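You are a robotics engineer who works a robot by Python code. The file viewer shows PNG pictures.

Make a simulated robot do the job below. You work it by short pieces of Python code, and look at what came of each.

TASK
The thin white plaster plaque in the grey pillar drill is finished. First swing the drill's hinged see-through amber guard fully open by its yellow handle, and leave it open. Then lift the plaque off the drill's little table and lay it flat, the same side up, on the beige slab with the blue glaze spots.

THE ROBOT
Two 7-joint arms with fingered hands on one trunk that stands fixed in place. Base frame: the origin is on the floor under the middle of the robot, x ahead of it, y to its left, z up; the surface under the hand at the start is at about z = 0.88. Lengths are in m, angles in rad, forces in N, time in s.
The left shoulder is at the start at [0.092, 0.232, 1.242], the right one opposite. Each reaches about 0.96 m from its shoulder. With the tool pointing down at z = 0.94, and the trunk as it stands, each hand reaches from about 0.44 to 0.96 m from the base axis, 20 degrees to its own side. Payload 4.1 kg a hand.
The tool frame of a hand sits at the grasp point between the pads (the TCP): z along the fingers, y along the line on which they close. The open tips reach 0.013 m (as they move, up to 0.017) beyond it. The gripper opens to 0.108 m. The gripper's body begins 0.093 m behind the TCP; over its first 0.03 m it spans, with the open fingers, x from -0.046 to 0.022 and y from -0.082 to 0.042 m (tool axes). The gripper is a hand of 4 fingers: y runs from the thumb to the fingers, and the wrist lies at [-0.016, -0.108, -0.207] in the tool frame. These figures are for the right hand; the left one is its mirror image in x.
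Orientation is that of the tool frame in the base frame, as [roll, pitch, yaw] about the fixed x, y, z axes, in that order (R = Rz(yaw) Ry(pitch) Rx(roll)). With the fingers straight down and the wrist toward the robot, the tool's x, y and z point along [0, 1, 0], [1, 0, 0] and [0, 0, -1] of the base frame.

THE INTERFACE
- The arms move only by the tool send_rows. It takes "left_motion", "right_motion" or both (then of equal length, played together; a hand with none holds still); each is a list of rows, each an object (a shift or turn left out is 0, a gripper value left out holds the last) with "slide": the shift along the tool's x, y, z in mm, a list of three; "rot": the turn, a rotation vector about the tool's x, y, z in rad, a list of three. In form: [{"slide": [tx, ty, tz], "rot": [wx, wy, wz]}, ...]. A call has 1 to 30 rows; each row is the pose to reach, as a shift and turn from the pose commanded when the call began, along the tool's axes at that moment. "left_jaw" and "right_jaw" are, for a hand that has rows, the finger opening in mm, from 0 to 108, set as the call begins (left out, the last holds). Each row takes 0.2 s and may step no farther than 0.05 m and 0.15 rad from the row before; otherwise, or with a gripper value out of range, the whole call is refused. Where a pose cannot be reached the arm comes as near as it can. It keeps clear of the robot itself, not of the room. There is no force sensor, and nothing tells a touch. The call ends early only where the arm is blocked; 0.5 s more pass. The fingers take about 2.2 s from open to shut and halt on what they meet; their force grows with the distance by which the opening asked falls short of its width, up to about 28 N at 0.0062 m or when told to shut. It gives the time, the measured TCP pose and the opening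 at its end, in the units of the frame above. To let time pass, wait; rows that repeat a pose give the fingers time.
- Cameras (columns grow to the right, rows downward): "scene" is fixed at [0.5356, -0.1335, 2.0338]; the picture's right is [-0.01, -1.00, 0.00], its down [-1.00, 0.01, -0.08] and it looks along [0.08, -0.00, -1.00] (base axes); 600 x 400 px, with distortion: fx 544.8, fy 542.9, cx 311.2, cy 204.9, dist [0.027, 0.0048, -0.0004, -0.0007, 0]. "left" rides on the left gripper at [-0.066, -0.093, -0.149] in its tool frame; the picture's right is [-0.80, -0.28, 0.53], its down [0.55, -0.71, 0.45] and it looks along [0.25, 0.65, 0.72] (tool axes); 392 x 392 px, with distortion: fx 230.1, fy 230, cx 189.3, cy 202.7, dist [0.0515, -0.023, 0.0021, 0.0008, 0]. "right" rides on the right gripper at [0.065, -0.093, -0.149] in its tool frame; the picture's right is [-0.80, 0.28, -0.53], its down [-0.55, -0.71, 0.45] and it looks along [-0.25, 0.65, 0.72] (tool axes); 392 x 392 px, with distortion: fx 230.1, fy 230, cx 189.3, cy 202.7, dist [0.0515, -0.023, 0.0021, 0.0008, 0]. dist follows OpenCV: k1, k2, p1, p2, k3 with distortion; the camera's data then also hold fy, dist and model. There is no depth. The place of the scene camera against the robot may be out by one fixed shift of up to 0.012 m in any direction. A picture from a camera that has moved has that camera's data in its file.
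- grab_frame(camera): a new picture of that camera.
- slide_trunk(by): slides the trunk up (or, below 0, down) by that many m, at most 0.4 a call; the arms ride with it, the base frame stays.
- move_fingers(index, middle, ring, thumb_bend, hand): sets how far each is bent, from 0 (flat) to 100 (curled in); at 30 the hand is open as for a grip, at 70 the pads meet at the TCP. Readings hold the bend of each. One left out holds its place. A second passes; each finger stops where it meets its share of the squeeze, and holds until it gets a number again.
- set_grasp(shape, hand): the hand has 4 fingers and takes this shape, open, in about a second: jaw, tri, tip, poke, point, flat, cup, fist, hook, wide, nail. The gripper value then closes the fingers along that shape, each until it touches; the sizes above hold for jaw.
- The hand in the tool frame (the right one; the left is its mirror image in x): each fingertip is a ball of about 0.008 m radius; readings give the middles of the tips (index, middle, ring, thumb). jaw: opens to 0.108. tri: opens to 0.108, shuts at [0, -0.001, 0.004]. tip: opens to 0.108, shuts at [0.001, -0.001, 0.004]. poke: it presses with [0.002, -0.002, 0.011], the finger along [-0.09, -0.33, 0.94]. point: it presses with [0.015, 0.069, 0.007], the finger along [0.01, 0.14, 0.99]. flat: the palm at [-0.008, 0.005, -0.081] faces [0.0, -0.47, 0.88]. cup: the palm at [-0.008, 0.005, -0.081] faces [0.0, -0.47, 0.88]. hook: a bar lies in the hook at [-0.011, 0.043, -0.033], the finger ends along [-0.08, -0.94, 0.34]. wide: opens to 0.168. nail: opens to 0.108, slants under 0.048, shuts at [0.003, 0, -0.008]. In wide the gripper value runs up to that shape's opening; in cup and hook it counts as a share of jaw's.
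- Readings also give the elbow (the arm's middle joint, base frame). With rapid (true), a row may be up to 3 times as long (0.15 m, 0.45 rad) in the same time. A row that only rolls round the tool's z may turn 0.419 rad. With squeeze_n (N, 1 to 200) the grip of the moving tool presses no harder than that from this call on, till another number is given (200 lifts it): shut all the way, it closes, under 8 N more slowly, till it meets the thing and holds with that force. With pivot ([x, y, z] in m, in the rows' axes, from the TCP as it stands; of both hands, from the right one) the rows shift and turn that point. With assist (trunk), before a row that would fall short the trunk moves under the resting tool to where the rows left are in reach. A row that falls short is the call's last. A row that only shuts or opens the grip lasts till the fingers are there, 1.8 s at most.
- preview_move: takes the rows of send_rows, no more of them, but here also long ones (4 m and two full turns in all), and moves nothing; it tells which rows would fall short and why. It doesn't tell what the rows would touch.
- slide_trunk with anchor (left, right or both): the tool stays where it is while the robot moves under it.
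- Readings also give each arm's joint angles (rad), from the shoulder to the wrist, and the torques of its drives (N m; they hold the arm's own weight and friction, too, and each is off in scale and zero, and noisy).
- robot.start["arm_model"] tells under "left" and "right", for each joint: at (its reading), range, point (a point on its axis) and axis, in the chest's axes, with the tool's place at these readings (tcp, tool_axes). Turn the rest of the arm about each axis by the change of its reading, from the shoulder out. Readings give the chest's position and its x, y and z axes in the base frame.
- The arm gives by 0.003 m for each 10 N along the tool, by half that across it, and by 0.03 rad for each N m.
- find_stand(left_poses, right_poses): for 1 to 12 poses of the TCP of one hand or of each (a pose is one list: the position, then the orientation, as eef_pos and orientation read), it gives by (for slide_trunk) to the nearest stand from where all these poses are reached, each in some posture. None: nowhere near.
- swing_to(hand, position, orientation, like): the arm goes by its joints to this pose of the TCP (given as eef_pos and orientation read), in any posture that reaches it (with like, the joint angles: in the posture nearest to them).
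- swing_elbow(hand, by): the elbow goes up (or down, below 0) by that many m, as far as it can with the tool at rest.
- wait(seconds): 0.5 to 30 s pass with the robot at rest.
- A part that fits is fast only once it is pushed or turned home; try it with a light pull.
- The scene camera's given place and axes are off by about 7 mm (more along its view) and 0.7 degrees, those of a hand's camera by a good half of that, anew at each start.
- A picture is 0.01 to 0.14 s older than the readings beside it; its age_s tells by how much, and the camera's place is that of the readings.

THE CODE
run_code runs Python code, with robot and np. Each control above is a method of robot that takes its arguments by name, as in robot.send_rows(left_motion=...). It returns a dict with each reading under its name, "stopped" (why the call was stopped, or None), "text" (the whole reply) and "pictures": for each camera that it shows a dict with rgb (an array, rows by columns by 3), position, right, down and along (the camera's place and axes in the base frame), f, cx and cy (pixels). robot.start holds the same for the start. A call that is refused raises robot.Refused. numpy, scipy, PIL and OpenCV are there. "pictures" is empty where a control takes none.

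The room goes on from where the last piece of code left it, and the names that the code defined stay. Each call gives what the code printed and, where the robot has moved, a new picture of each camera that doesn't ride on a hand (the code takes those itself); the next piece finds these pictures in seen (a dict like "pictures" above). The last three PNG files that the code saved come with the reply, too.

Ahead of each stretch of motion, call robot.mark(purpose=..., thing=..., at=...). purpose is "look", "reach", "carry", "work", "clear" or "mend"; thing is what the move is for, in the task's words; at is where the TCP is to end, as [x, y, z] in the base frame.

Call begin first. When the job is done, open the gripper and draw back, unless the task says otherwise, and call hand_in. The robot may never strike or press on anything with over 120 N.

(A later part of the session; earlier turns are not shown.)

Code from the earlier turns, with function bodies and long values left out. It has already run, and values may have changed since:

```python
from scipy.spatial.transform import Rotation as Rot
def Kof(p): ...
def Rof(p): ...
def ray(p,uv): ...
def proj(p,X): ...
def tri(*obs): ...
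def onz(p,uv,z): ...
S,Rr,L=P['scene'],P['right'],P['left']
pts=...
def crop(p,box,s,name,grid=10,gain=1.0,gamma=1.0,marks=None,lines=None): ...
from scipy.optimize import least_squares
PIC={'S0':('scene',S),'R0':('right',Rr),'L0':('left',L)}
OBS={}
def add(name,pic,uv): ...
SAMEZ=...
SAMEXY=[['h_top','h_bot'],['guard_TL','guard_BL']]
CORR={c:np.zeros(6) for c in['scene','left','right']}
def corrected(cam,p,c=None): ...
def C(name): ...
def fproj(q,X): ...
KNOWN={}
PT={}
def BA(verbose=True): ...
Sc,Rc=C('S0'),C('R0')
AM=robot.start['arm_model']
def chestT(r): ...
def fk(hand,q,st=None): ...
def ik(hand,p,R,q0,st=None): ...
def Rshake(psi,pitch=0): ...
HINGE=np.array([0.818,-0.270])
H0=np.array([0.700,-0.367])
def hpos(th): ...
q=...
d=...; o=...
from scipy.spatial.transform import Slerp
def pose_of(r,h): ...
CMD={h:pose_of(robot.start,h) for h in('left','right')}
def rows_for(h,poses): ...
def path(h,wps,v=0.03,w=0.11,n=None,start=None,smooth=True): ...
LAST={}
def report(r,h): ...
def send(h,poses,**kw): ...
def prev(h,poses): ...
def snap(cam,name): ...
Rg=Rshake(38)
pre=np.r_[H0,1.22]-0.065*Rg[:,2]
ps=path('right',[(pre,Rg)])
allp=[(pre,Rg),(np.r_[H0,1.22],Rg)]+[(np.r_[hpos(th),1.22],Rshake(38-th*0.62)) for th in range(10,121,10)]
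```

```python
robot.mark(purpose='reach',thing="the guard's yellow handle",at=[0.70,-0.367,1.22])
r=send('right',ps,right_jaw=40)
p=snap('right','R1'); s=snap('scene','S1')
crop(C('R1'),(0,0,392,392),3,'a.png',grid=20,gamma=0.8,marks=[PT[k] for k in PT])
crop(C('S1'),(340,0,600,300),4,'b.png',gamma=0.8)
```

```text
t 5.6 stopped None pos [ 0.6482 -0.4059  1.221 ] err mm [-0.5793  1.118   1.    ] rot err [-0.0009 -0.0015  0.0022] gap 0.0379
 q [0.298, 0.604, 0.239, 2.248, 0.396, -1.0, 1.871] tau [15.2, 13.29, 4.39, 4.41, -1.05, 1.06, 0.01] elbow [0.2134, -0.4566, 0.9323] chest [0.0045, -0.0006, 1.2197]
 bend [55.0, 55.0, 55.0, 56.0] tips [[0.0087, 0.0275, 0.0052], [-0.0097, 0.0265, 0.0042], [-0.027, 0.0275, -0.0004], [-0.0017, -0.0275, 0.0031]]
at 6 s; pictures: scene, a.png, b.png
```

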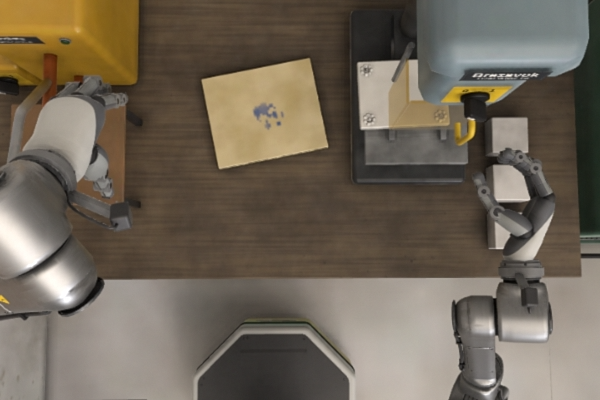

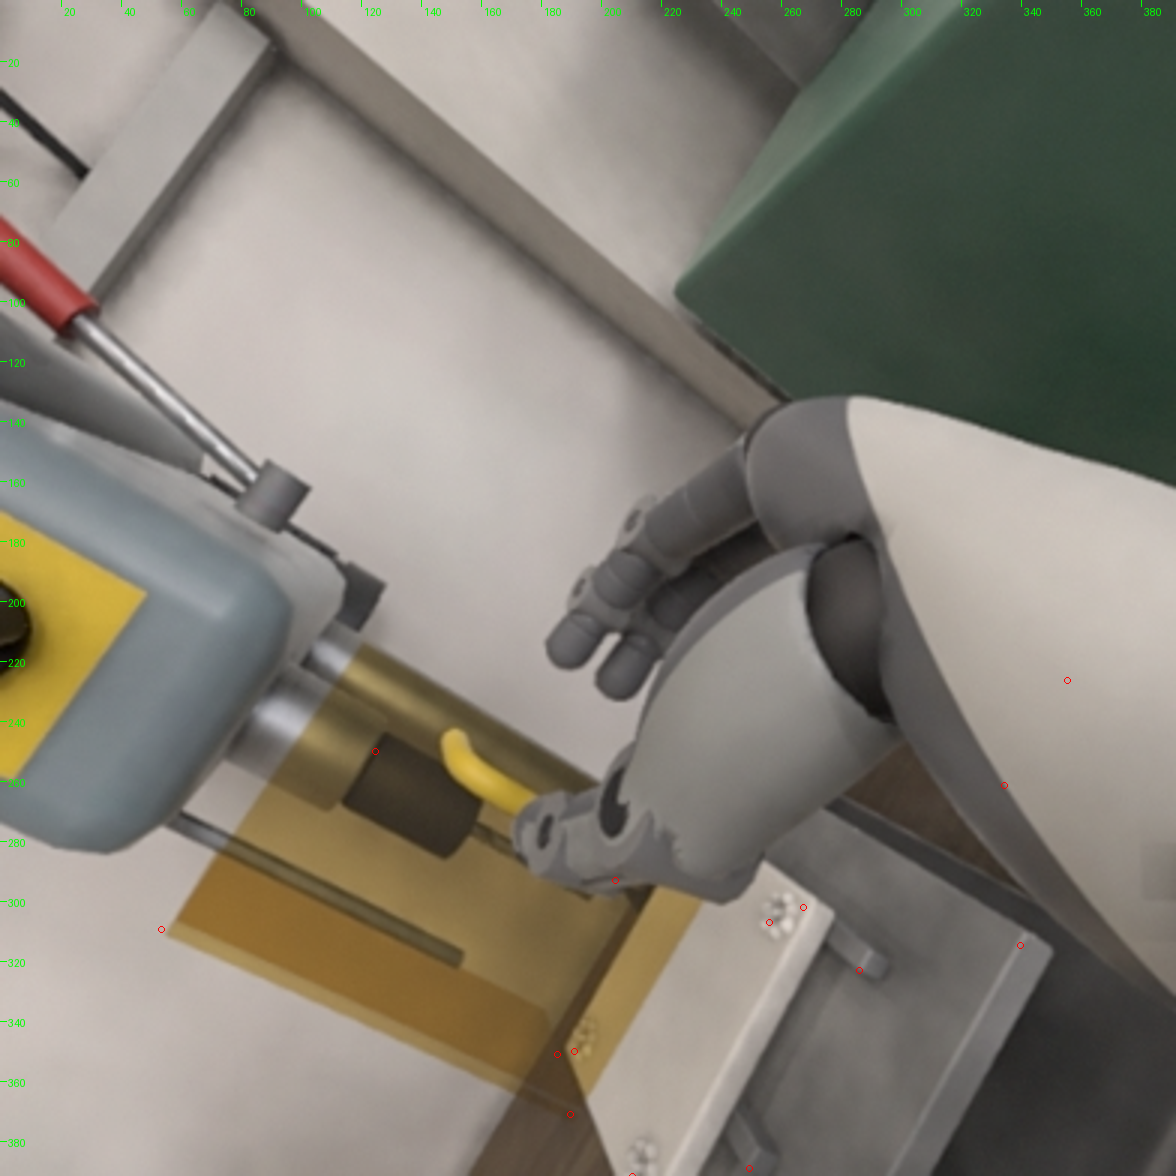

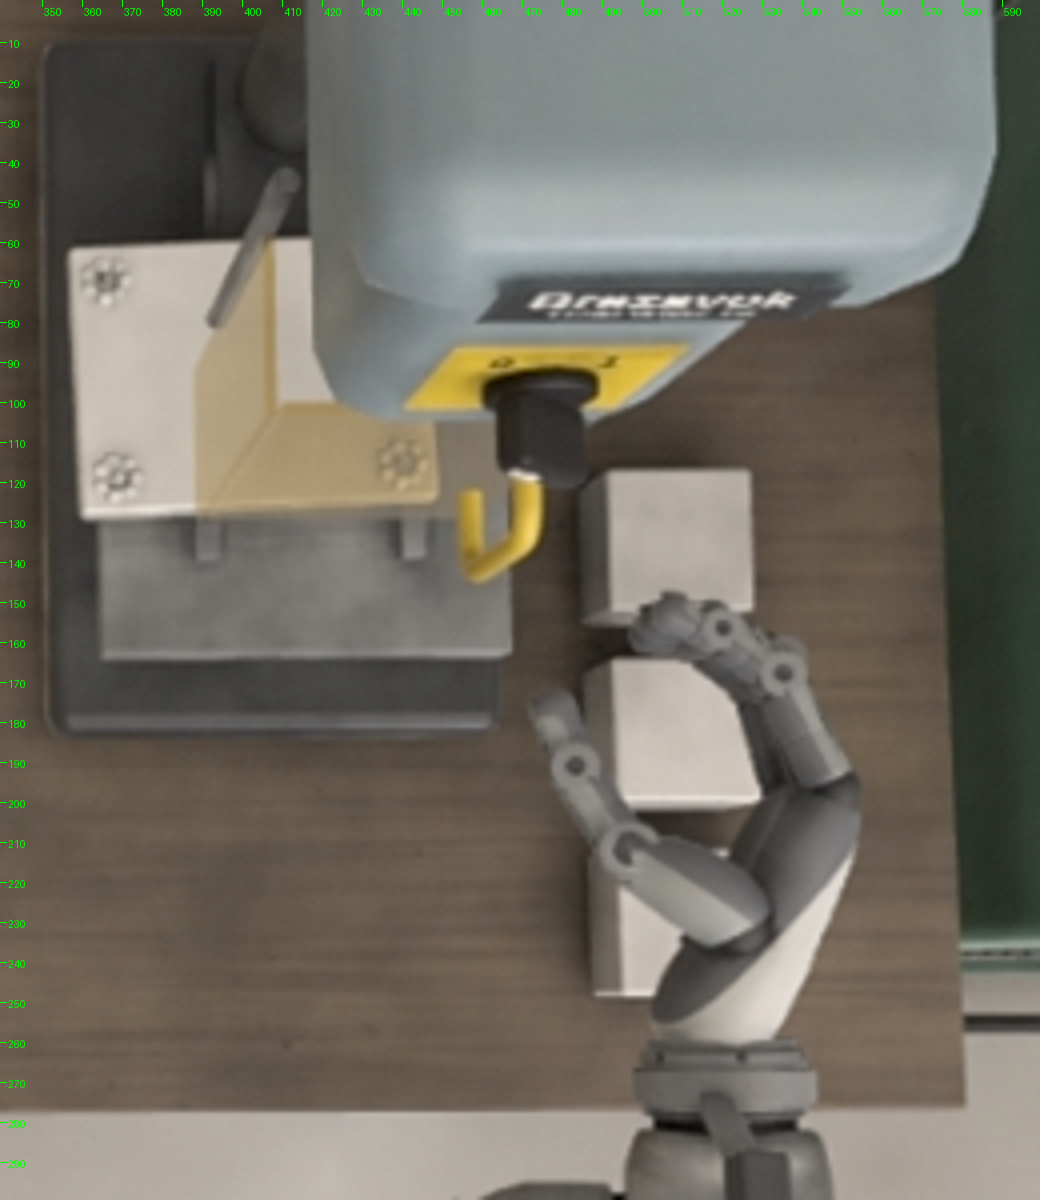

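```python
def tipsW(r,h='right'):
    p,R=pose_of(r,h); return p+np.array(r[h+'_fingertips'])@R.T
T1=tipsW(r)
crop(C('R1'),(40,190,220,380),6,'a.png',gamma=0.8,marks=T1)
crop(C('R1'),(180,260,360,392),6,'b.png',gamma=0.8)
crop(C('S1'),(440,100,540,200),10,'c.png',gamma=0.8,marks=T1)
print(T1,proj(C('R1'),T1),proj(C('S1'),T1))
```

```text
[[ 0.6693 -0.4243  1.2297]
 [ 0.6679 -0.4242  1.2113]
 [ 0.6649 -0.4278  1.194 ]
 [ 0.6337 -0.3824  1.2193]] [[190.8011 219.1184]
 [207.6682 230.2502]
 [226.0676 237.3213]
 [183.3899 282.7241]] [[508.3399 154.6837]
 [503.9129 157.6006]
 [502.4038 161.2871]
 [478.4459 179.27  ]]
at 6 s; pictures: a.png, b.png, c.png
```

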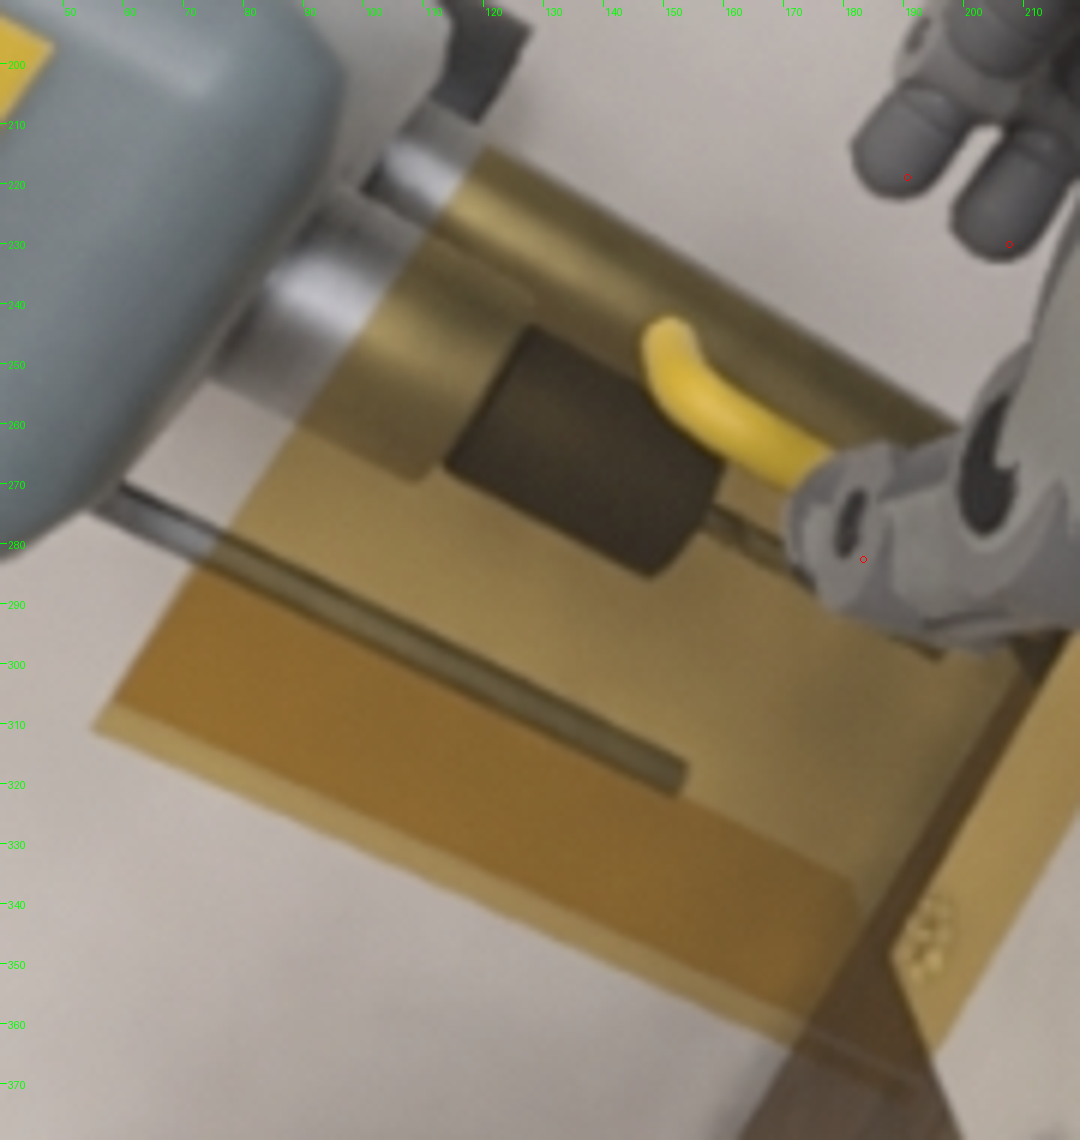

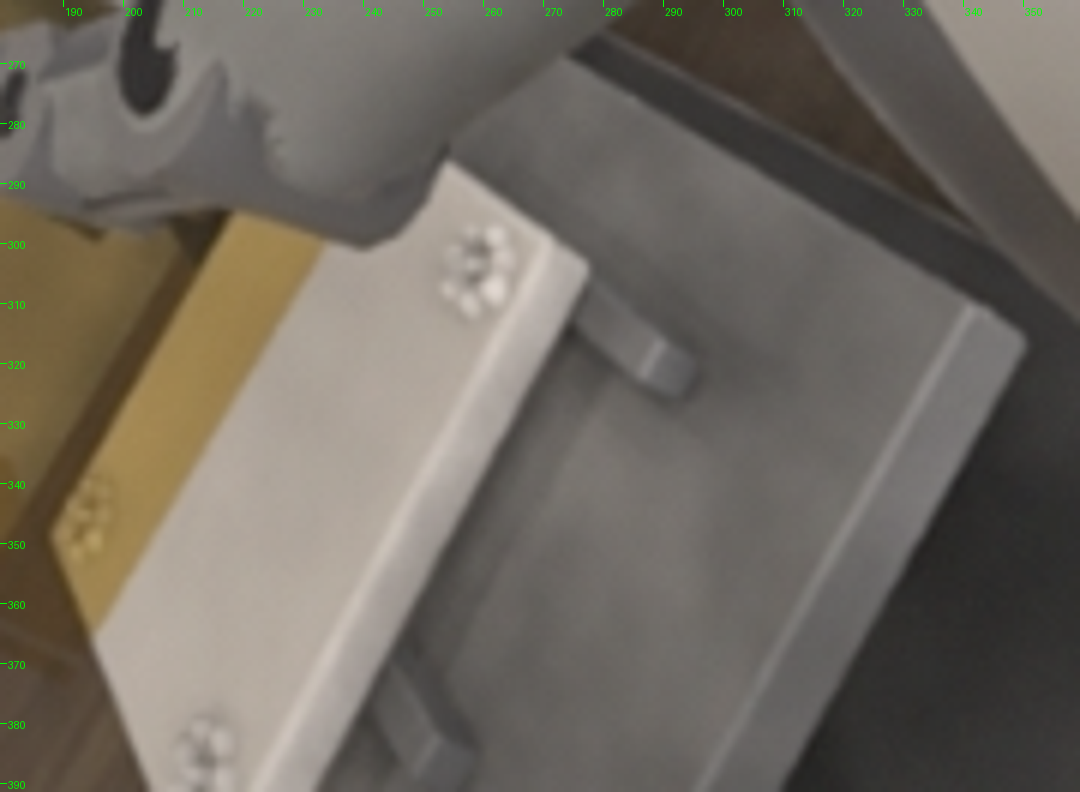

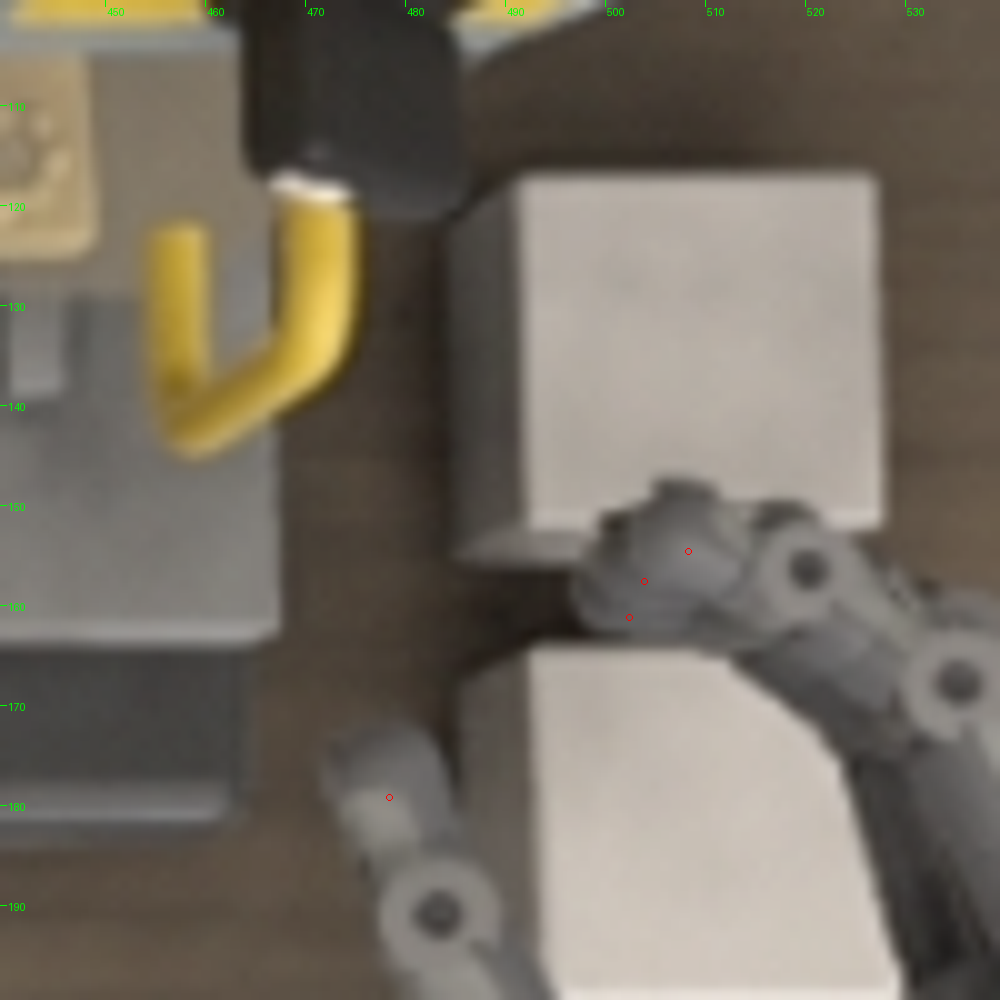

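```python
for n,uv in {'ros_BL':(193.5,346),'ros_FL':(213.5,385.5),'ros_FR':(258.7,304.5),'pl_BL':(187.3,348.7),'pl_FR':(270.3,298),'tab_FR':(341.7,309.5),'bar2':(288.3,319),'bar1':(251,384.5),'guard_TL':(54.5,311),'guard_BL':(189,372.5)}.items(): add(n,'R1',uv)
add('guard_TR','R1',(120.5,213.5)); add('guard_TR','R0',(207.7,120))
add('sw_BR','R1',(48.7,197.2)); add('sw_BR','R0',(222,79.3))
SAMEZ+= [['sw_BL','sw_BR'],['guard_TL','guard_TR']]
SAMEXY[:]=[['sw_BR','sw_TR']]
for k in('h_top','h_bot'): OBS.pop(k,None); PT.pop(k,None)
add('h_root','R1',(151.2,245.5)); add('h_root','R0',(183.3,137))
add('rod_bot','R1',(153,319.5)); add('rod_bot','S0',(392.8,80))
add('bit','R1',(196.5,298)); add('bit','R0',(148.7,146.5))
add('hub','R1',(97.5,168.5)); add('hub','R0',(266,75))
for n,i,uv,pic in [('t1i',0,(188.8,215.3),'R1'),('t1m',1,(205.8,225.3),'R1'),('t1i',0,(507.5,154.8),'S1'),('t1t',3,(477.8,177.3),'S1')]:
    KNOWN[n]=(T1[i],0.001); add(n,pic,uv)
BA()
```

```text
scene [-0.0103  0.004  -0.0096  0.0049 -0.0062  0.0083]
left [ 0.0005  0.0004  0.0009  0.0018 -0.0015  0.0008]
right [-0.0011  0.0021 -0.0007 -0.0003  0.0003 -0.0095]
ros_BL [ 0.8667 -0.2329  1.0322] {'S0': [-0.7, -0.1], 'R0': [2.2, 0.9], 'R1': [-0.1, 0.3]}
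ros_FL [ 0.7729 -0.2402  1.0321] {'S0': [1.0, -0.4], 'R0': [0.8, -0.3], 'R1': [-0.2, 1.3]}
ros_FR [ 0.7776 -0.3726  1.0322] {'S0': [-0.2, 0.1], 'R0': [-0.2, 0.1], 'R1': [0.0, -0.3]}
pl_BL [ 0.882  -0.2173  1.0314] {'S0': [0.4, 0.1], 'R0': [-0.7, 0.2], 'L0': [-0.3, 0.1], 'R1': [-0.1, -0.3]}
pl_FL [ 0.7558 -0.2222  1.0313] {'S0': [0.4, 0.1], 'R0': [-0.2, -0.5]}
pl_FR [ 0.7645 -0.3903  1.0315] {'S0': [0.5, -0.5], 'R0': [-0.2, 0.6], 'R1': [-0.1, 0.4]}
tab_FL [ 0.6917 -0.2339  0.9985] {'S0': [0.2, -0.1], 'R0': [-0.2, -0.1]}
tab_FR [ 0.6943 -0.4314  0.9986] {'S0': [-0.2, 0.0], 'R0': [1.8, -0.2], 'R1': [0.1, 0.3]}
bar1 [ 0.7371 -0.2842  1.0137] {'S0': [0.6, -0.3], 'R0': [-0.2, -0.6], 'R1': [0.2, 0.2]}
bar2 [ 0.7378 -0.3822  1.0137] {'S0': [0.3, -0.1], 'R0': [-0.1, 0.1], 'R1': [-0.1, 0.2]}
slab_BR [ 0.9364 -0.1274  0.9018] {'S0': [0.0, 0.0], 'R0': [-0.0, -0.3], 'L0': [0.1, -0.0]}
slab_FR [ 0.7444 -0.1637  0.9019] {'S0': [-1.2, 0.3], 'R0': [1.1, 0.3]}
cube1_BL [ 0.8    -0.5063  0.9275] {'S0': [-0.2, -0.0], 'R0': [0.2, 0.2]}
cube1_BR [ 0.7996 -0.579   0.9275] {'S0': [0.0, 0.1], 'R0': [0.0, -0.1]}
slab_BL [0.8894 0.1042 0.9019] {'S0': [-0.2, -0.1], 'L0': [0.3, -0.0]}
slab_FL [0.6983 0.0649 0.9019] {'S0': [0.2, -0.1], 'L0': [-0.1, 0.2]}
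spot [ 0.7939 -0.0609  0.9018] {'S0': [-0.2, 0.0], 'L0': [0.1, -0.2]}
sw_BL [ 0.7202 -0.2961  1.3442] {'S0': [-0.4, -0.1], 'R0': [0.1, 0.4]}
sw_TR [ 0.7209 -0.3648  1.414 ] {'S0': [-0.1, -0.6], 'R0': [0.2, 0.3]}
guard_TL [ 0.7375 -0.2674  1.2795] {'S0': [-0.4, 1.2], 'R0': [-1.8, -0.7], 'R1': [0.7, -2.6]}
guard_BL [ 0.7336 -0.2696  1.1069] {'S0': [-0.5, 2.2], 'R0': [-1.2, -0.8], 'R1': [0.4, -2.6]}
guard_TR [ 0.7413 -0.3855  1.2792] {'R1': [-0.2, -0.2], 'R0': [-0.1, 0.0]}
sw_BR [ 0.7221 -0.3657  1.3438] {'R1': [-1.0, 0.3], 'R0': [0.2, 0.6]}
h_root [ 0.7389 -0.3723  1.2298] {'R1': [-0.0, 0.2], 'R0': [0.3, 0.0]}
rod_bot [ 0.8102 -0.2672  1.1497] {'R1': [-0.1, 0.7], 'S0': [0.7, -0.4]}
bit [ 0.7937 -0.331   1.1169] {'R1': [-0.0, -0.3], 'R0': [-0.5, 0.1]}
hub [ 0.8407 -0.4154  1.3411] {'R1': [0.2, -2.7], 'R0': [-7.7, -0.4]}
t1i [ 0.6692 -0.4241  1.2312] {'R1': [0.4, 0.1], 'S1': [-0.0, -0.2]}
t1m [ 0.6683 -0.4247  1.213 ] {'R1': [0.2, 0.4]}
t1t [ 0.6351 -0.3824  1.2194] {'S1': [-0.0, 0.7]}
at 6 s; pictures: none, as the robot has not moved
```

```python
for k in('guard_TL','guard_BL','hub'): OBS.pop(k,None); PT.pop(k,None)
OBS['ros_BL'].pop('R0'); OBS['ros_FL'].pop('R1'); OBS['tab_FR']['R0']=(147,227.8)
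BA()
def vline(obs,x0):
    def f(x):
        out=[]
        for k,uv in obs:
            o,d=ray(C(k),uv); n=np.cross(d,[0,0,1.]); n/=np.linalg.norm(n); out.append(n@(np.r_[x,0]-o)*1000)
        return out
    s=least_squares(f,x0); return s.x,s.fun
print('bar',vline([('R1',(162,261)),('R1',(172,266.5)),('R0',(160,170)),('R0',(170,155.5)),('S0',(461,141)),('S0',(466,138))],[0.7,-0.37]))
print('rod',vline([('R1',(60,274)),('R1',(150,318.5)),('S0',(393,79.5)),('S0',(411,44))],[0.81,-0.27]))
def onx(k,uv,x):
    o,d=ray(C(k),uv); return o+d*(x-o[0])/d[0]
print('bottom root',onx('S0',(457.2,122.3),0.740))
print('bottom',onx('R0',(157.5,174),0.705),onx('S0',(458.5,142),0.705))
print('guard bottom',onx('R1',(189,372.5),0.739),onx('R1',(54.5,311),0.739))
print('plaque bottom',onx('R1',(278,304),PT['pl_FR'][0]),'bar2 bottom',onx('R1',(293.5,323),PT['bar2'][0]),'tab bottom',onx('R1',(351,316),PT['tab_FR'][0]))
```

```text
scene [-0.0081 -0.0006 -0.0103  0.01   -0.0035  0.0079]
left [ 0.0003  0.0008  0.0007  0.003  -0.0016  0.0001]
right [-0.      0.0027 -0.002  -0.0002  0.0035 -0.0094]
ros_BL [ 0.8654 -0.2331  1.0322] {'S0': [-0.3, 0.0], 'R1': [0.3, -0.1]}
ros_FL [ 0.7709 -0.2381  1.032 ] {'S0': [0.2, 0.2], 'R0': [0.0, -0.5]}
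ros_FR [ 0.7766 -0.3719  1.0321] {'S0': [-0.2, 0.1], 'R0': [-0.2, -0.0], 'R1': [0.0, -0.3]}
pl_BL [ 0.8808 -0.2165  1.0314] {'S0': [0.3, 0.2], 'R0': [-0.6, 0.2], 'L0': [-0.3, 0.0], 'R1': [-0.0, -0.4]}
pl_FL [ 0.7549 -0.2214  1.0313] {'S0': [0.3, 0.2], 'R0': [-0.1, -0.5]}
pl_FR [ 0.7635 -0.3897  1.0314] {'S0': [0.5, -0.5], 'R0': [-0.2, 0.4], 'R1': [-0.1, 0.4]}
tab_FL [ 0.6906 -0.2332  0.9982] {'S0': [0.1, 0.0], 'R0': [-0.1, -0.1]}
tab_FR [ 0.6936 -0.4308  0.9983] {'S0': [-0.2, -0.1], 'R0': [0.9, 0.2], 'R1': [-0.0, 0.2]}
bar1 [ 0.7361 -0.2835  1.0134] {'S0': [0.6, -0.2], 'R0': [-0.2, -0.6], 'R1': [0.2, 0.2]}
bar2 [ 0.7368 -0.3816  1.0134] {'S0': [0.3, -0.1], 'R0': [-0.1, -0.0], 'R1': [-0.0, 0.2]}
slab_BR [ 0.9345 -0.1264  0.9022] {'S0': [-0.1, 0.0], 'R0': [0.1, -0.3], 'L0': [0.2, 0.0]}
slab_FR [ 0.7428 -0.1628  0.9023] {'S0': [-1.2, 0.3], 'R0': [1.2, 0.2]}
cube1_BL [ 0.7985 -0.5053  0.9272] {'S0': [-0.1, -0.0], 'R0': [0.1, 0.1]}
cube1_BR [ 0.798  -0.5779  0.9272] {'S0': [0.1, 0.1], 'R0': [-0.1, -0.1]}
slab_BL [0.8879 0.1049 0.9023] {'S0': [-0.2, -0.1], 'L0': [0.3, -0.0]}
slab_FL [0.6971 0.0657 0.9023] {'S0': [0.3, -0.1], 'L0': [-0.2, 0.2]}
spot [ 0.7925 -0.06    0.9023] {'S0': [-0.2, 0.0], 'L0': [0.2, -0.2]}
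sw_BL [ 0.7209 -0.2961  1.3443] {'S0': [-0.6, -0.0], 'R0': [0.2, 0.4]}
sw_TR [ 0.7215 -0.365   1.4144] {'S0': [-0.0, -0.3], 'R0': [0.1, 0.1]}
guard_TR [ 0.7409 -0.385   1.2789] {'R1': [0.0, -0.3], 'R0': [-0.5, -0.1]}
sw_BR [ 0.7222 -0.3654  1.3438] {'R1': [-0.5, -0.1], 'R0': [-0.1, 0.2]}
h_root [ 0.738  -0.3718  1.2296] {'R1': [0.0, -0.0], 'R0': [-0.0, -0.0]}
rod_bot [ 0.8096 -0.2664  1.1496] {'R1': [-0.0, 0.4], 'S0': [0.4, -0.2]}
bit [ 0.7923 -0.3304  1.117 ] {'R1': [-0.0, -0.3], 'R0': [-0.6, 0.1]}
t1i [ 0.6692 -0.4238  1.2306] {'R1': [0.3, -0.1], 'S1': [-0.2, -0.1]}
t1m [ 0.6682 -0.4244  1.2123] {'R1': [0.2, 0.2]}
t1t [ 0.6352 -0.3824  1.2194] {'S1': [-0.0, 0.8]}
bar (array([ 0.7007, -0.3707]), array([ 0.043 , -0.2121, -0.7107,  0.9087,  0.2149, -0.273 ]))
rod (array([ 0.8103, -0.2661]), array([-0.0814,  0.0812, -0.0992,  0.0993]))
bottom root [ 0.74   -0.3754  1.1373]
bottom [ 0.705  -0.3727  1.1555] [ 0.705  -0.3749  1.1445]
guard bottom [ 0.739  -0.2621  1.1006] [ 0.739  -0.2622  1.2784]
plaque bottom [ 0.7635 -0.3888  1.015 ] bar2 bottom [ 0.7368 -0.3809  1.0028] tab bottom [ 0.6936 -0.4308  0.9811]
at 6 s; pictures: none, as the robot has not moved
```

```python
HINGE=np.array([0.8103,-0.2661]); H0=np.array([0.701,-0.372]); ZH=1.199
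g=np.r_[H0,ZH]+0.003*Rg[:,2]
robot.mark(purpose='reach',thing="the guard's yellow handle",at=g.tolist())
ps=path('right',[(g-0.03*Rg[:,2],Rg),(g,Rg)],v=0.016)
r=send('right',ps)
snap('right','R2'); snap('scene','S2')
T2=tipsW(r)
crop(C('R2'),(100,150,330,392),4,'a.png',gamma=0.8,marks=T2,lines=[[np.r_[H0,1.15],np.r_[H0,1.23]]])
crop(C('S2'),(420,90,540,210),8,'b.png',gamma=0.8,marks=T2)
```

```text
t 7.3 stopped None pos [ 0.7016 -0.3688  1.2008] err mm [-1.764  1.353  1.8  ] rot err [-0.0009 -0.0015  0.0022] gap 0.0379
 q [0.398, 0.504, 0.127, 2.117, 0.262, -0.948, 1.855] tau [17.41, 10.72, 3.7, 4.88, -1.1, 1.06, -0.04] elbow [0.2516, -0.4157, 0.9269] chest [0.0051, 0.0001, 1.2181]
 bend [55.0, 55.0, 55.0, 56.0] tips [[0.0087, 0.0275, 0.0052], [-0.0097, 0.0265, 0.0042], [-0.027, 0.0275, -0.0004], [-0.0017, -0.0275, 0.0031]]
at 7 s; pictures: scene, a.png, b.png
```

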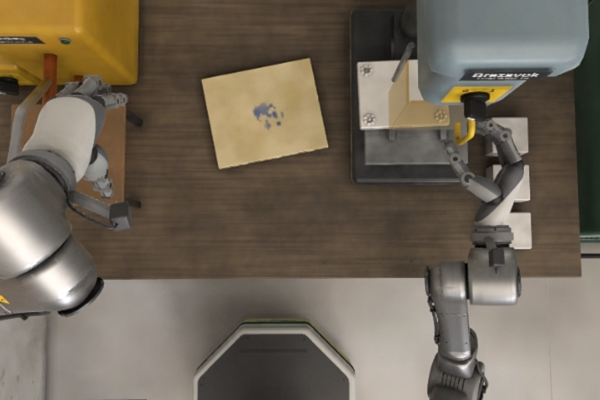

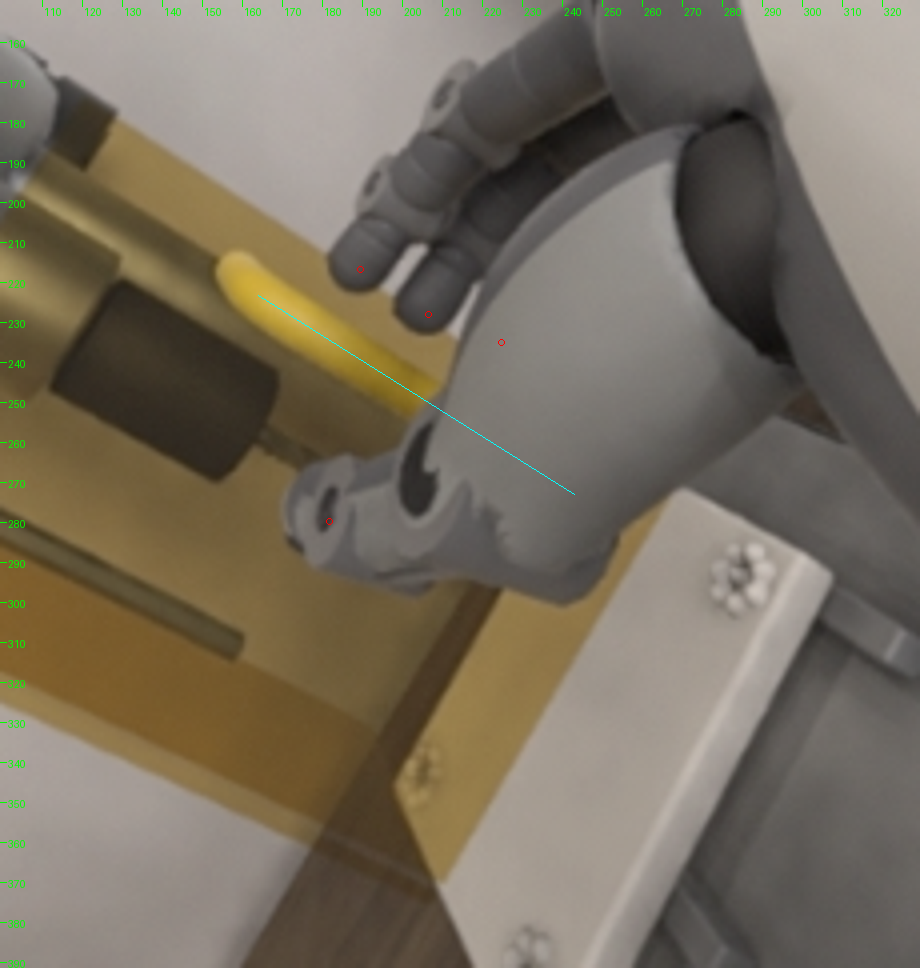

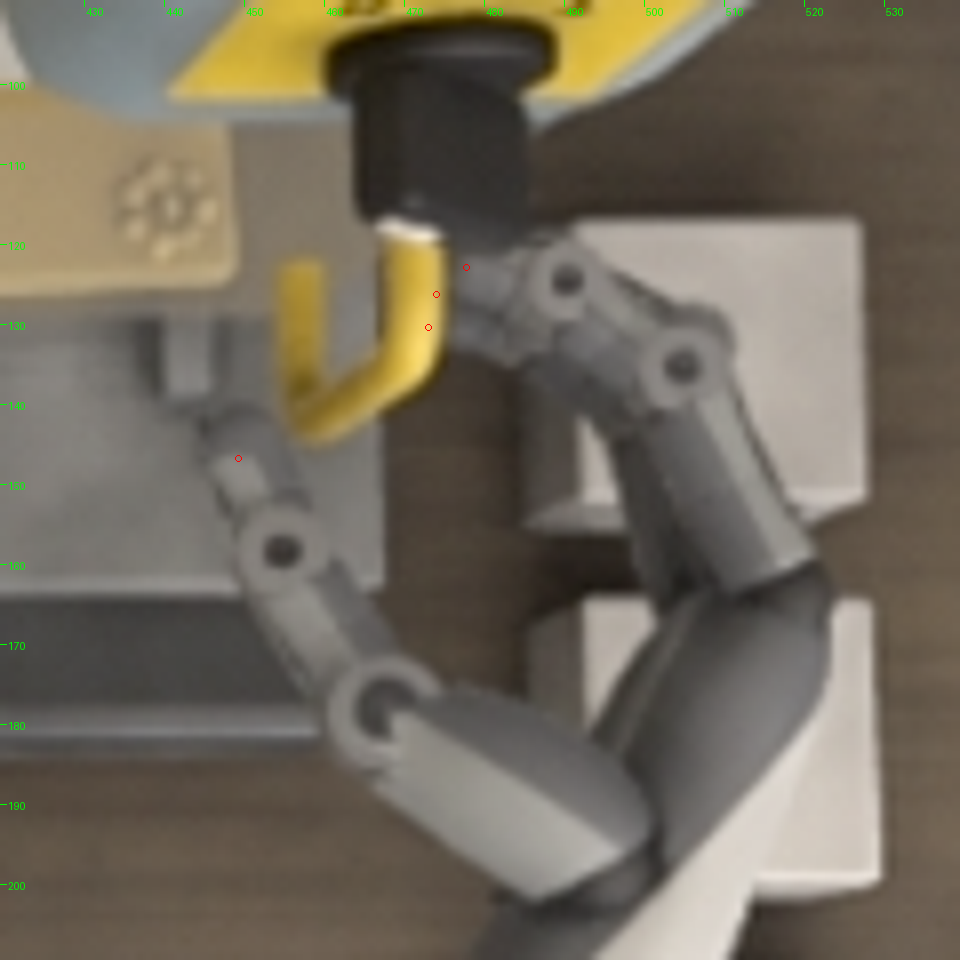

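```python
r=send('right',[CMD['right']],right_jaw=0,squeeze_n=10)
snap('right','R3'); snap('scene','S3')
T3=tipsW(r)
crop(C('R3'),(100,150,330,392),4,'a.png',gamma=0.8,marks=T3,lines=[[np.r_[H0,1.15],np.r_[H0,1.23]]])
crop(C('S3'),(420,90,540,210),8,'b.png',gamma=0.8,marks=T3)
print(T3)
```

```text
t 9.4 stopped None pos [ 0.705  -0.3679  1.2004] err mm [1.636 2.253 1.4  ] rot err [-0.0018 -0.0001  0.0022] gap 0.0035
 q [0.396, 0.503, 0.126, 2.117, 0.258, -0.946, 1.855] tau [17.35, 11.12, 4.76, 5.2, -1.39, 1.16, 0.04] elbow [0.2513, -0.4127, 0.9251] chest [0.0056, -0.0003, 1.2186]
 bend [70.0, 70.0, 69.0, 68.0] tips [[0.0091, 0.0069, 0.0044], [-0.0091, 0.0064, 0.0037], [-0.0276, 0.0089, 0.0012], [0.0015, -0.0101, 0.0028]]
[[ 0.7127 -0.3706  1.2095]
 [ 0.7119 -0.3707  1.1913]
 [ 0.7114 -0.3742  1.1728]
 [ 0.701  -0.3582  1.2019]]
at 9 s; pictures: scene, a.png, b.png
```

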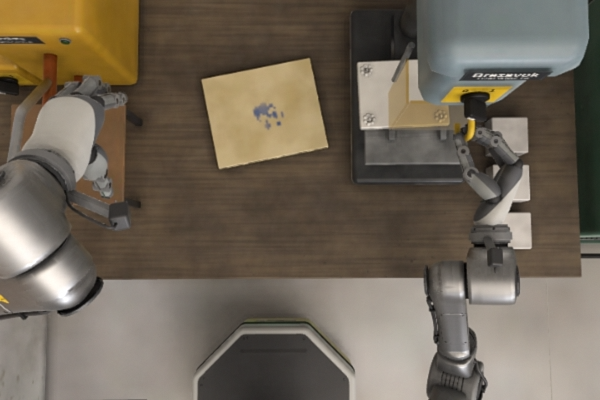

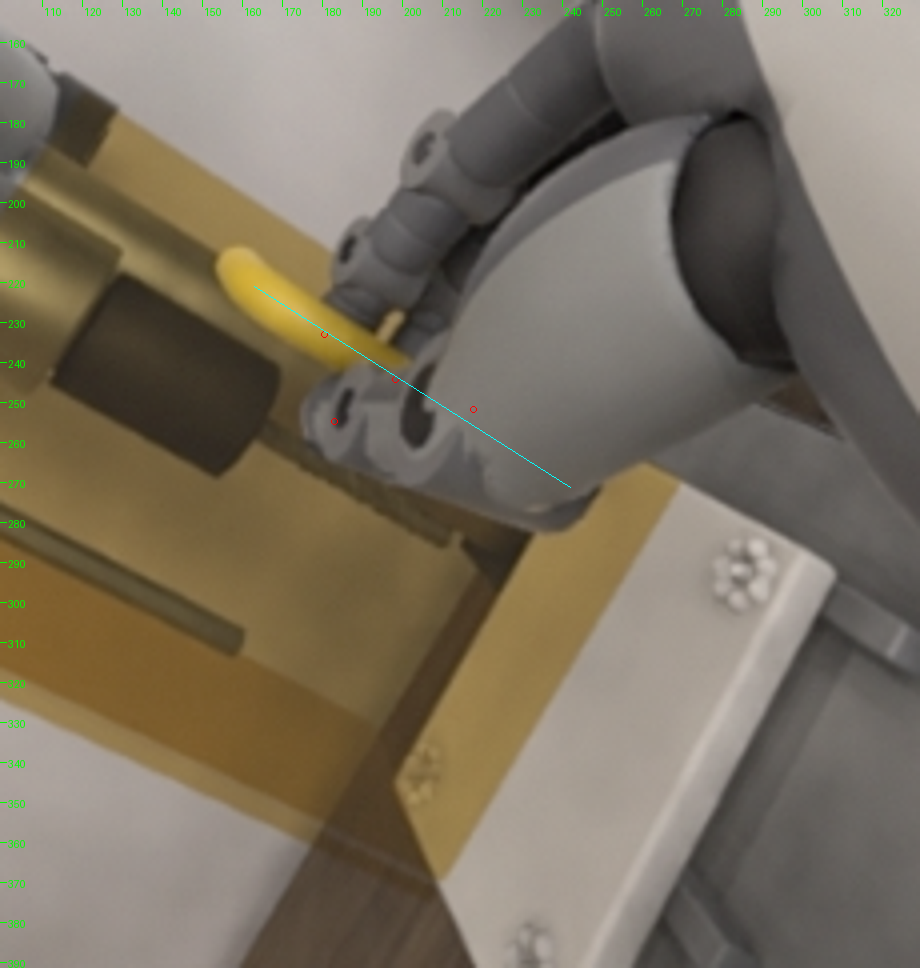

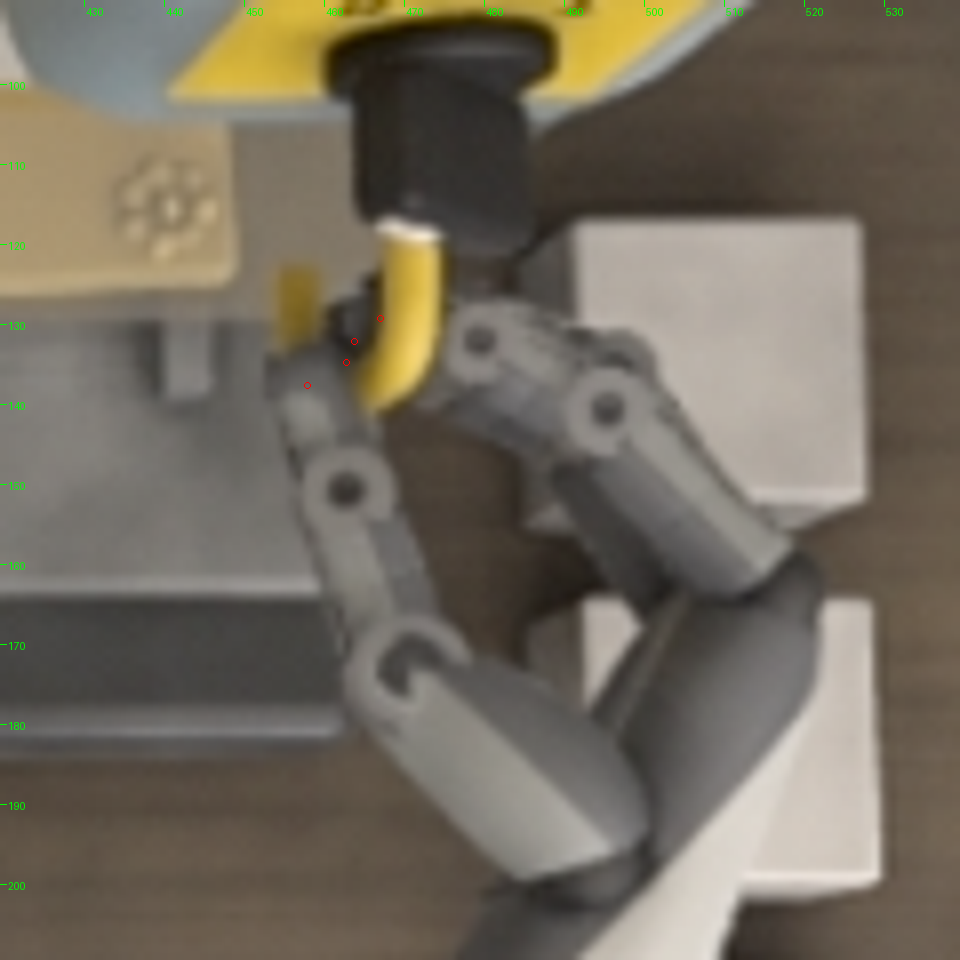

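```python
def gpose(th):
    R=Rshake(38-0.62*th)
    return np.r_[hpos(th),ZH]+0.003*R[:,2],R
def ease(a,b,n,acc=0.2):
    u=np.arange(1,n+1)/n
    s=np.where(u<acc,u*u/(2*acc),np.where(u>1-acc,1-acc-(1-u)**2/(2*acc),u-acc/2))/(1-acc)
    return a+(b-a)*s
robot.mark(purpose='work',thing='swing the amber guard open by its yellow handle',at=gpose(100)[0].tolist())
ps=[gpose(t) for t in ease(0,78,18)]
r=send('right',ps)
def guard_lines(th):
    a=-np.radians(th); M=np.array([[np.cos(a),-np.sin(a)],[np.sin(a),np.cos(a)]])
    f=lambda x,y,z: np.r_[HINGE+M@(np.array([x,y])-HINGE),z]
    return [[f(0.739,-0.262,1.279),f(0.741,-0.385,1.279),f(0.741,-0.385,1.10),f(0.739,-0.262,1.10),f(0.739,-0.262,1.279),f(0.80,-0.266,1.279)],[f(0.739,-0.372,1.23),f(0.701,-0.372,1.23),f(0.701,-0.372,1.149),f(0.739,-0.372,1.149)]]
snap('right','R4'); snap('scene','S4')
crop(C('R4'),(0,0,392,392),3,'a.png',grid=20,gamma=0.8,lines=guard_lines(78))
crop(C('S4'),(270,20,470,220),5,'b.png',gamma=0.8,lines=guard_lines(78))
```

```text
t 13.5 stopped None pos [ 0.6884 -0.1804  1.2002] err mm [1.4595 1.3458 1.2   ] rot err [-0.0045 -0.0018 -0.0068] gap 0.0013
 q [0.737, 0.084, -0.496, 1.749, -1.131, -1.726, 2.457] tau [21.99, -2.35, 0.42, 6.63, -1.71, 0.68, 0.02] elbow [0.3541, -0.221, 0.9505] chest [0.0078, -0.0011, 1.2174]
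 bend [70.0, 70.0, 70.0, 69.0] tips [[0.0078, 0.007, 0.0034], [-0.0103, 0.0067, 0.0039], [-0.0275, 0.009, 0.0002], [0.0021, -0.0094, 0.0029]]
at 13 s; pictures: scene, a.png, b.png
```

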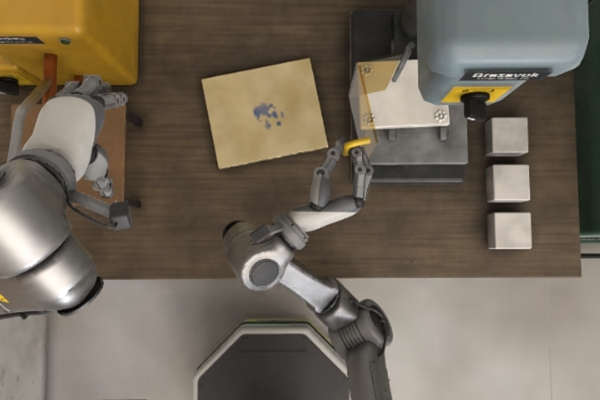

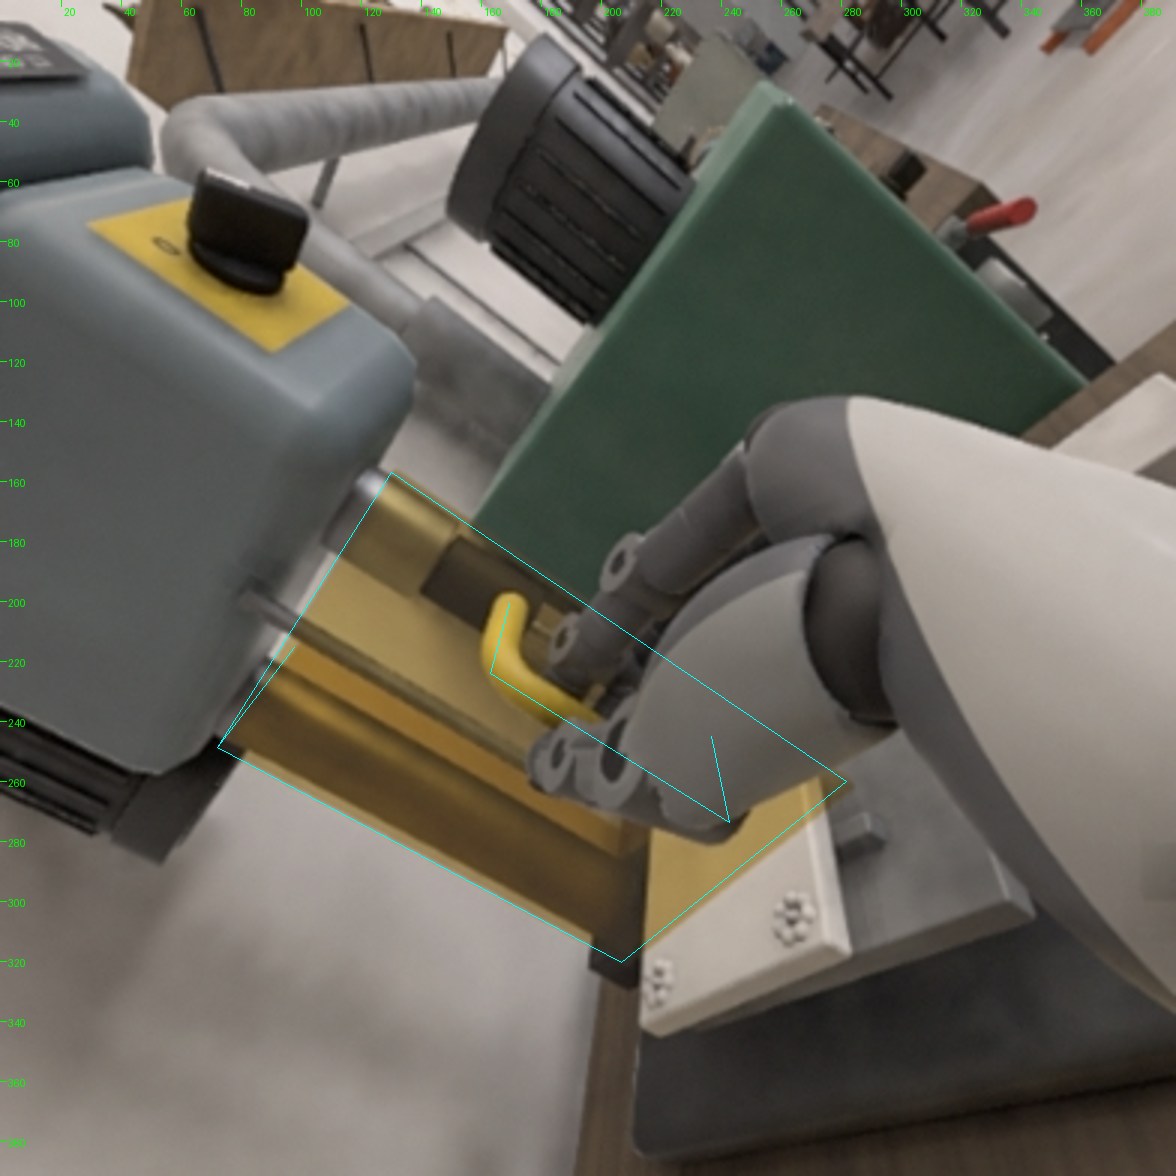

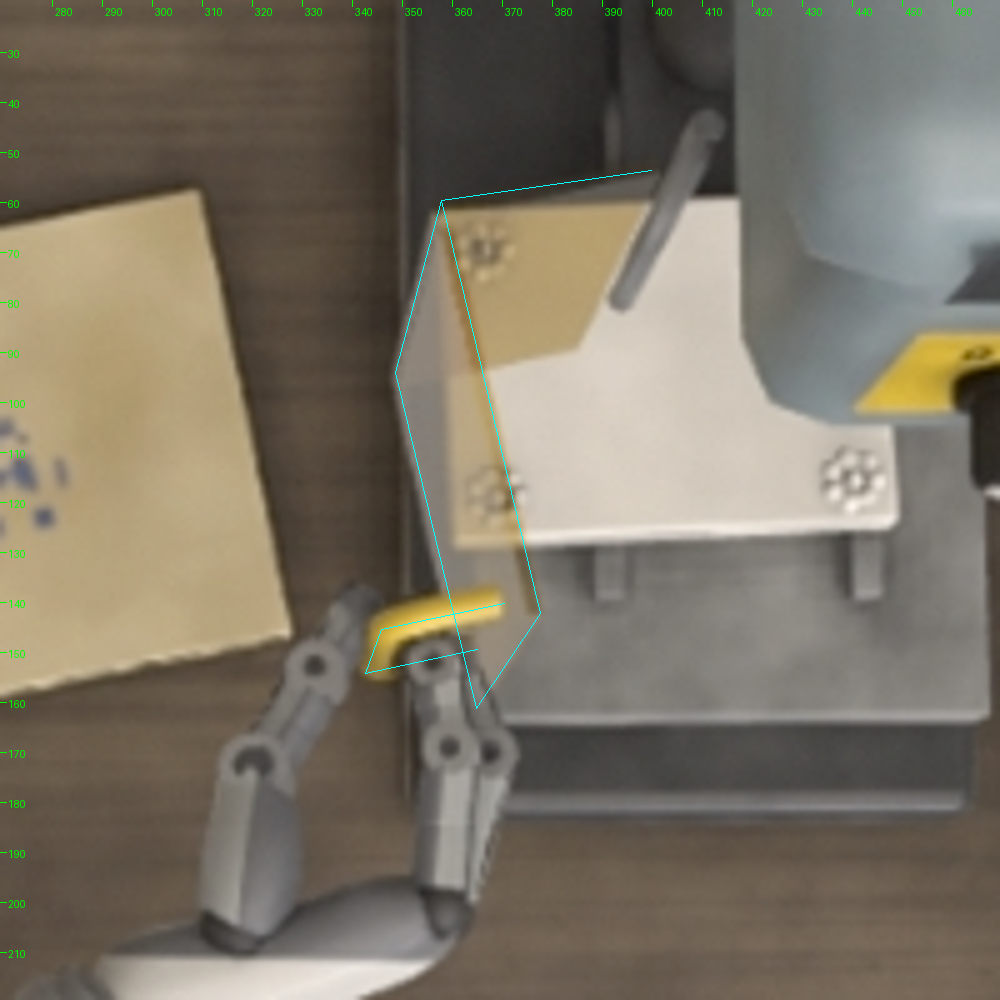

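```python
def guard_angle(k):
    # angle of the guard from the yellow handle's pixels in a scene picture
    p=C(k); a=p['rgb'].astype(float)
    m=(a[...,0]>165)&(a[...,1]>125)&(a[...,2]<0.5*a[...,0])
    m[:, :280]=False; m[:,400:]=False; m[:40]=False; m[180:]=False
    v,u=np.nonzero(m); U=np.c_[u,v].astype(float)
    best=[]
    for th in np.arange(60,150,0.25):
        ln=np.array(guard_lines(th)[1]); X=np.concatenate([np.linspace(ln[i],ln[i+1],20) for i in range(3)])
        uv=proj(p,X); d=np.linalg.norm(U[:,None]-uv[None],axis=2).min(1); best.append((np.mean(np.minimum(d,6)**2),th))
    return min(best),len(U)
print(guard_angle('S4'))
ps=[gpose(t) for t in ease(78,96,6,0.3)]
r=send('right',ps)
snap('right','R5'); snap('scene','S5')
print(guard_angle('S5'))
crop(C('R5'),(0,0,392,392),3,'a.png',grid=20,gamma=0.8,lines=guard_lines(96))
crop(C('S5'),(270,20,470,220),5,'b.png',gamma=0.8,lines=guard_lines(96))
```

```text
((np.float64(2.0850328457507397), np.float64(77.75)), 118)
t 15.2 stopped None pos [ 0.7192 -0.1482  1.201 ] err mm [ 0.004  -0.7703  2.    ] rot err [-0.0017 -0.0022 -0.005 ] gap 0.0011
 q [0.888, -0.014, -0.48, 1.407, -1.225, -1.845, 2.602] tau [24.99, -3.72, -0.27, 7.01, -1.73, 1.04, 0.06] elbow [0.3816, -0.1711, 0.9902] chest [0.0076, -0.0013, 1.217]
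 bend [70.0, 70.0, 69.0, 69.0] tips [[0.0078, 0.007, 0.0034], [-0.0103, 0.0067, 0.0039], [-0.0275, 0.009, 0.0002], [0.0021, -0.0094, 0.0029]]
((np.float64(2.2113413275590004), np.float64(96.0)), 110)
at 15 s; pictures: scene, a.png, b.png
```

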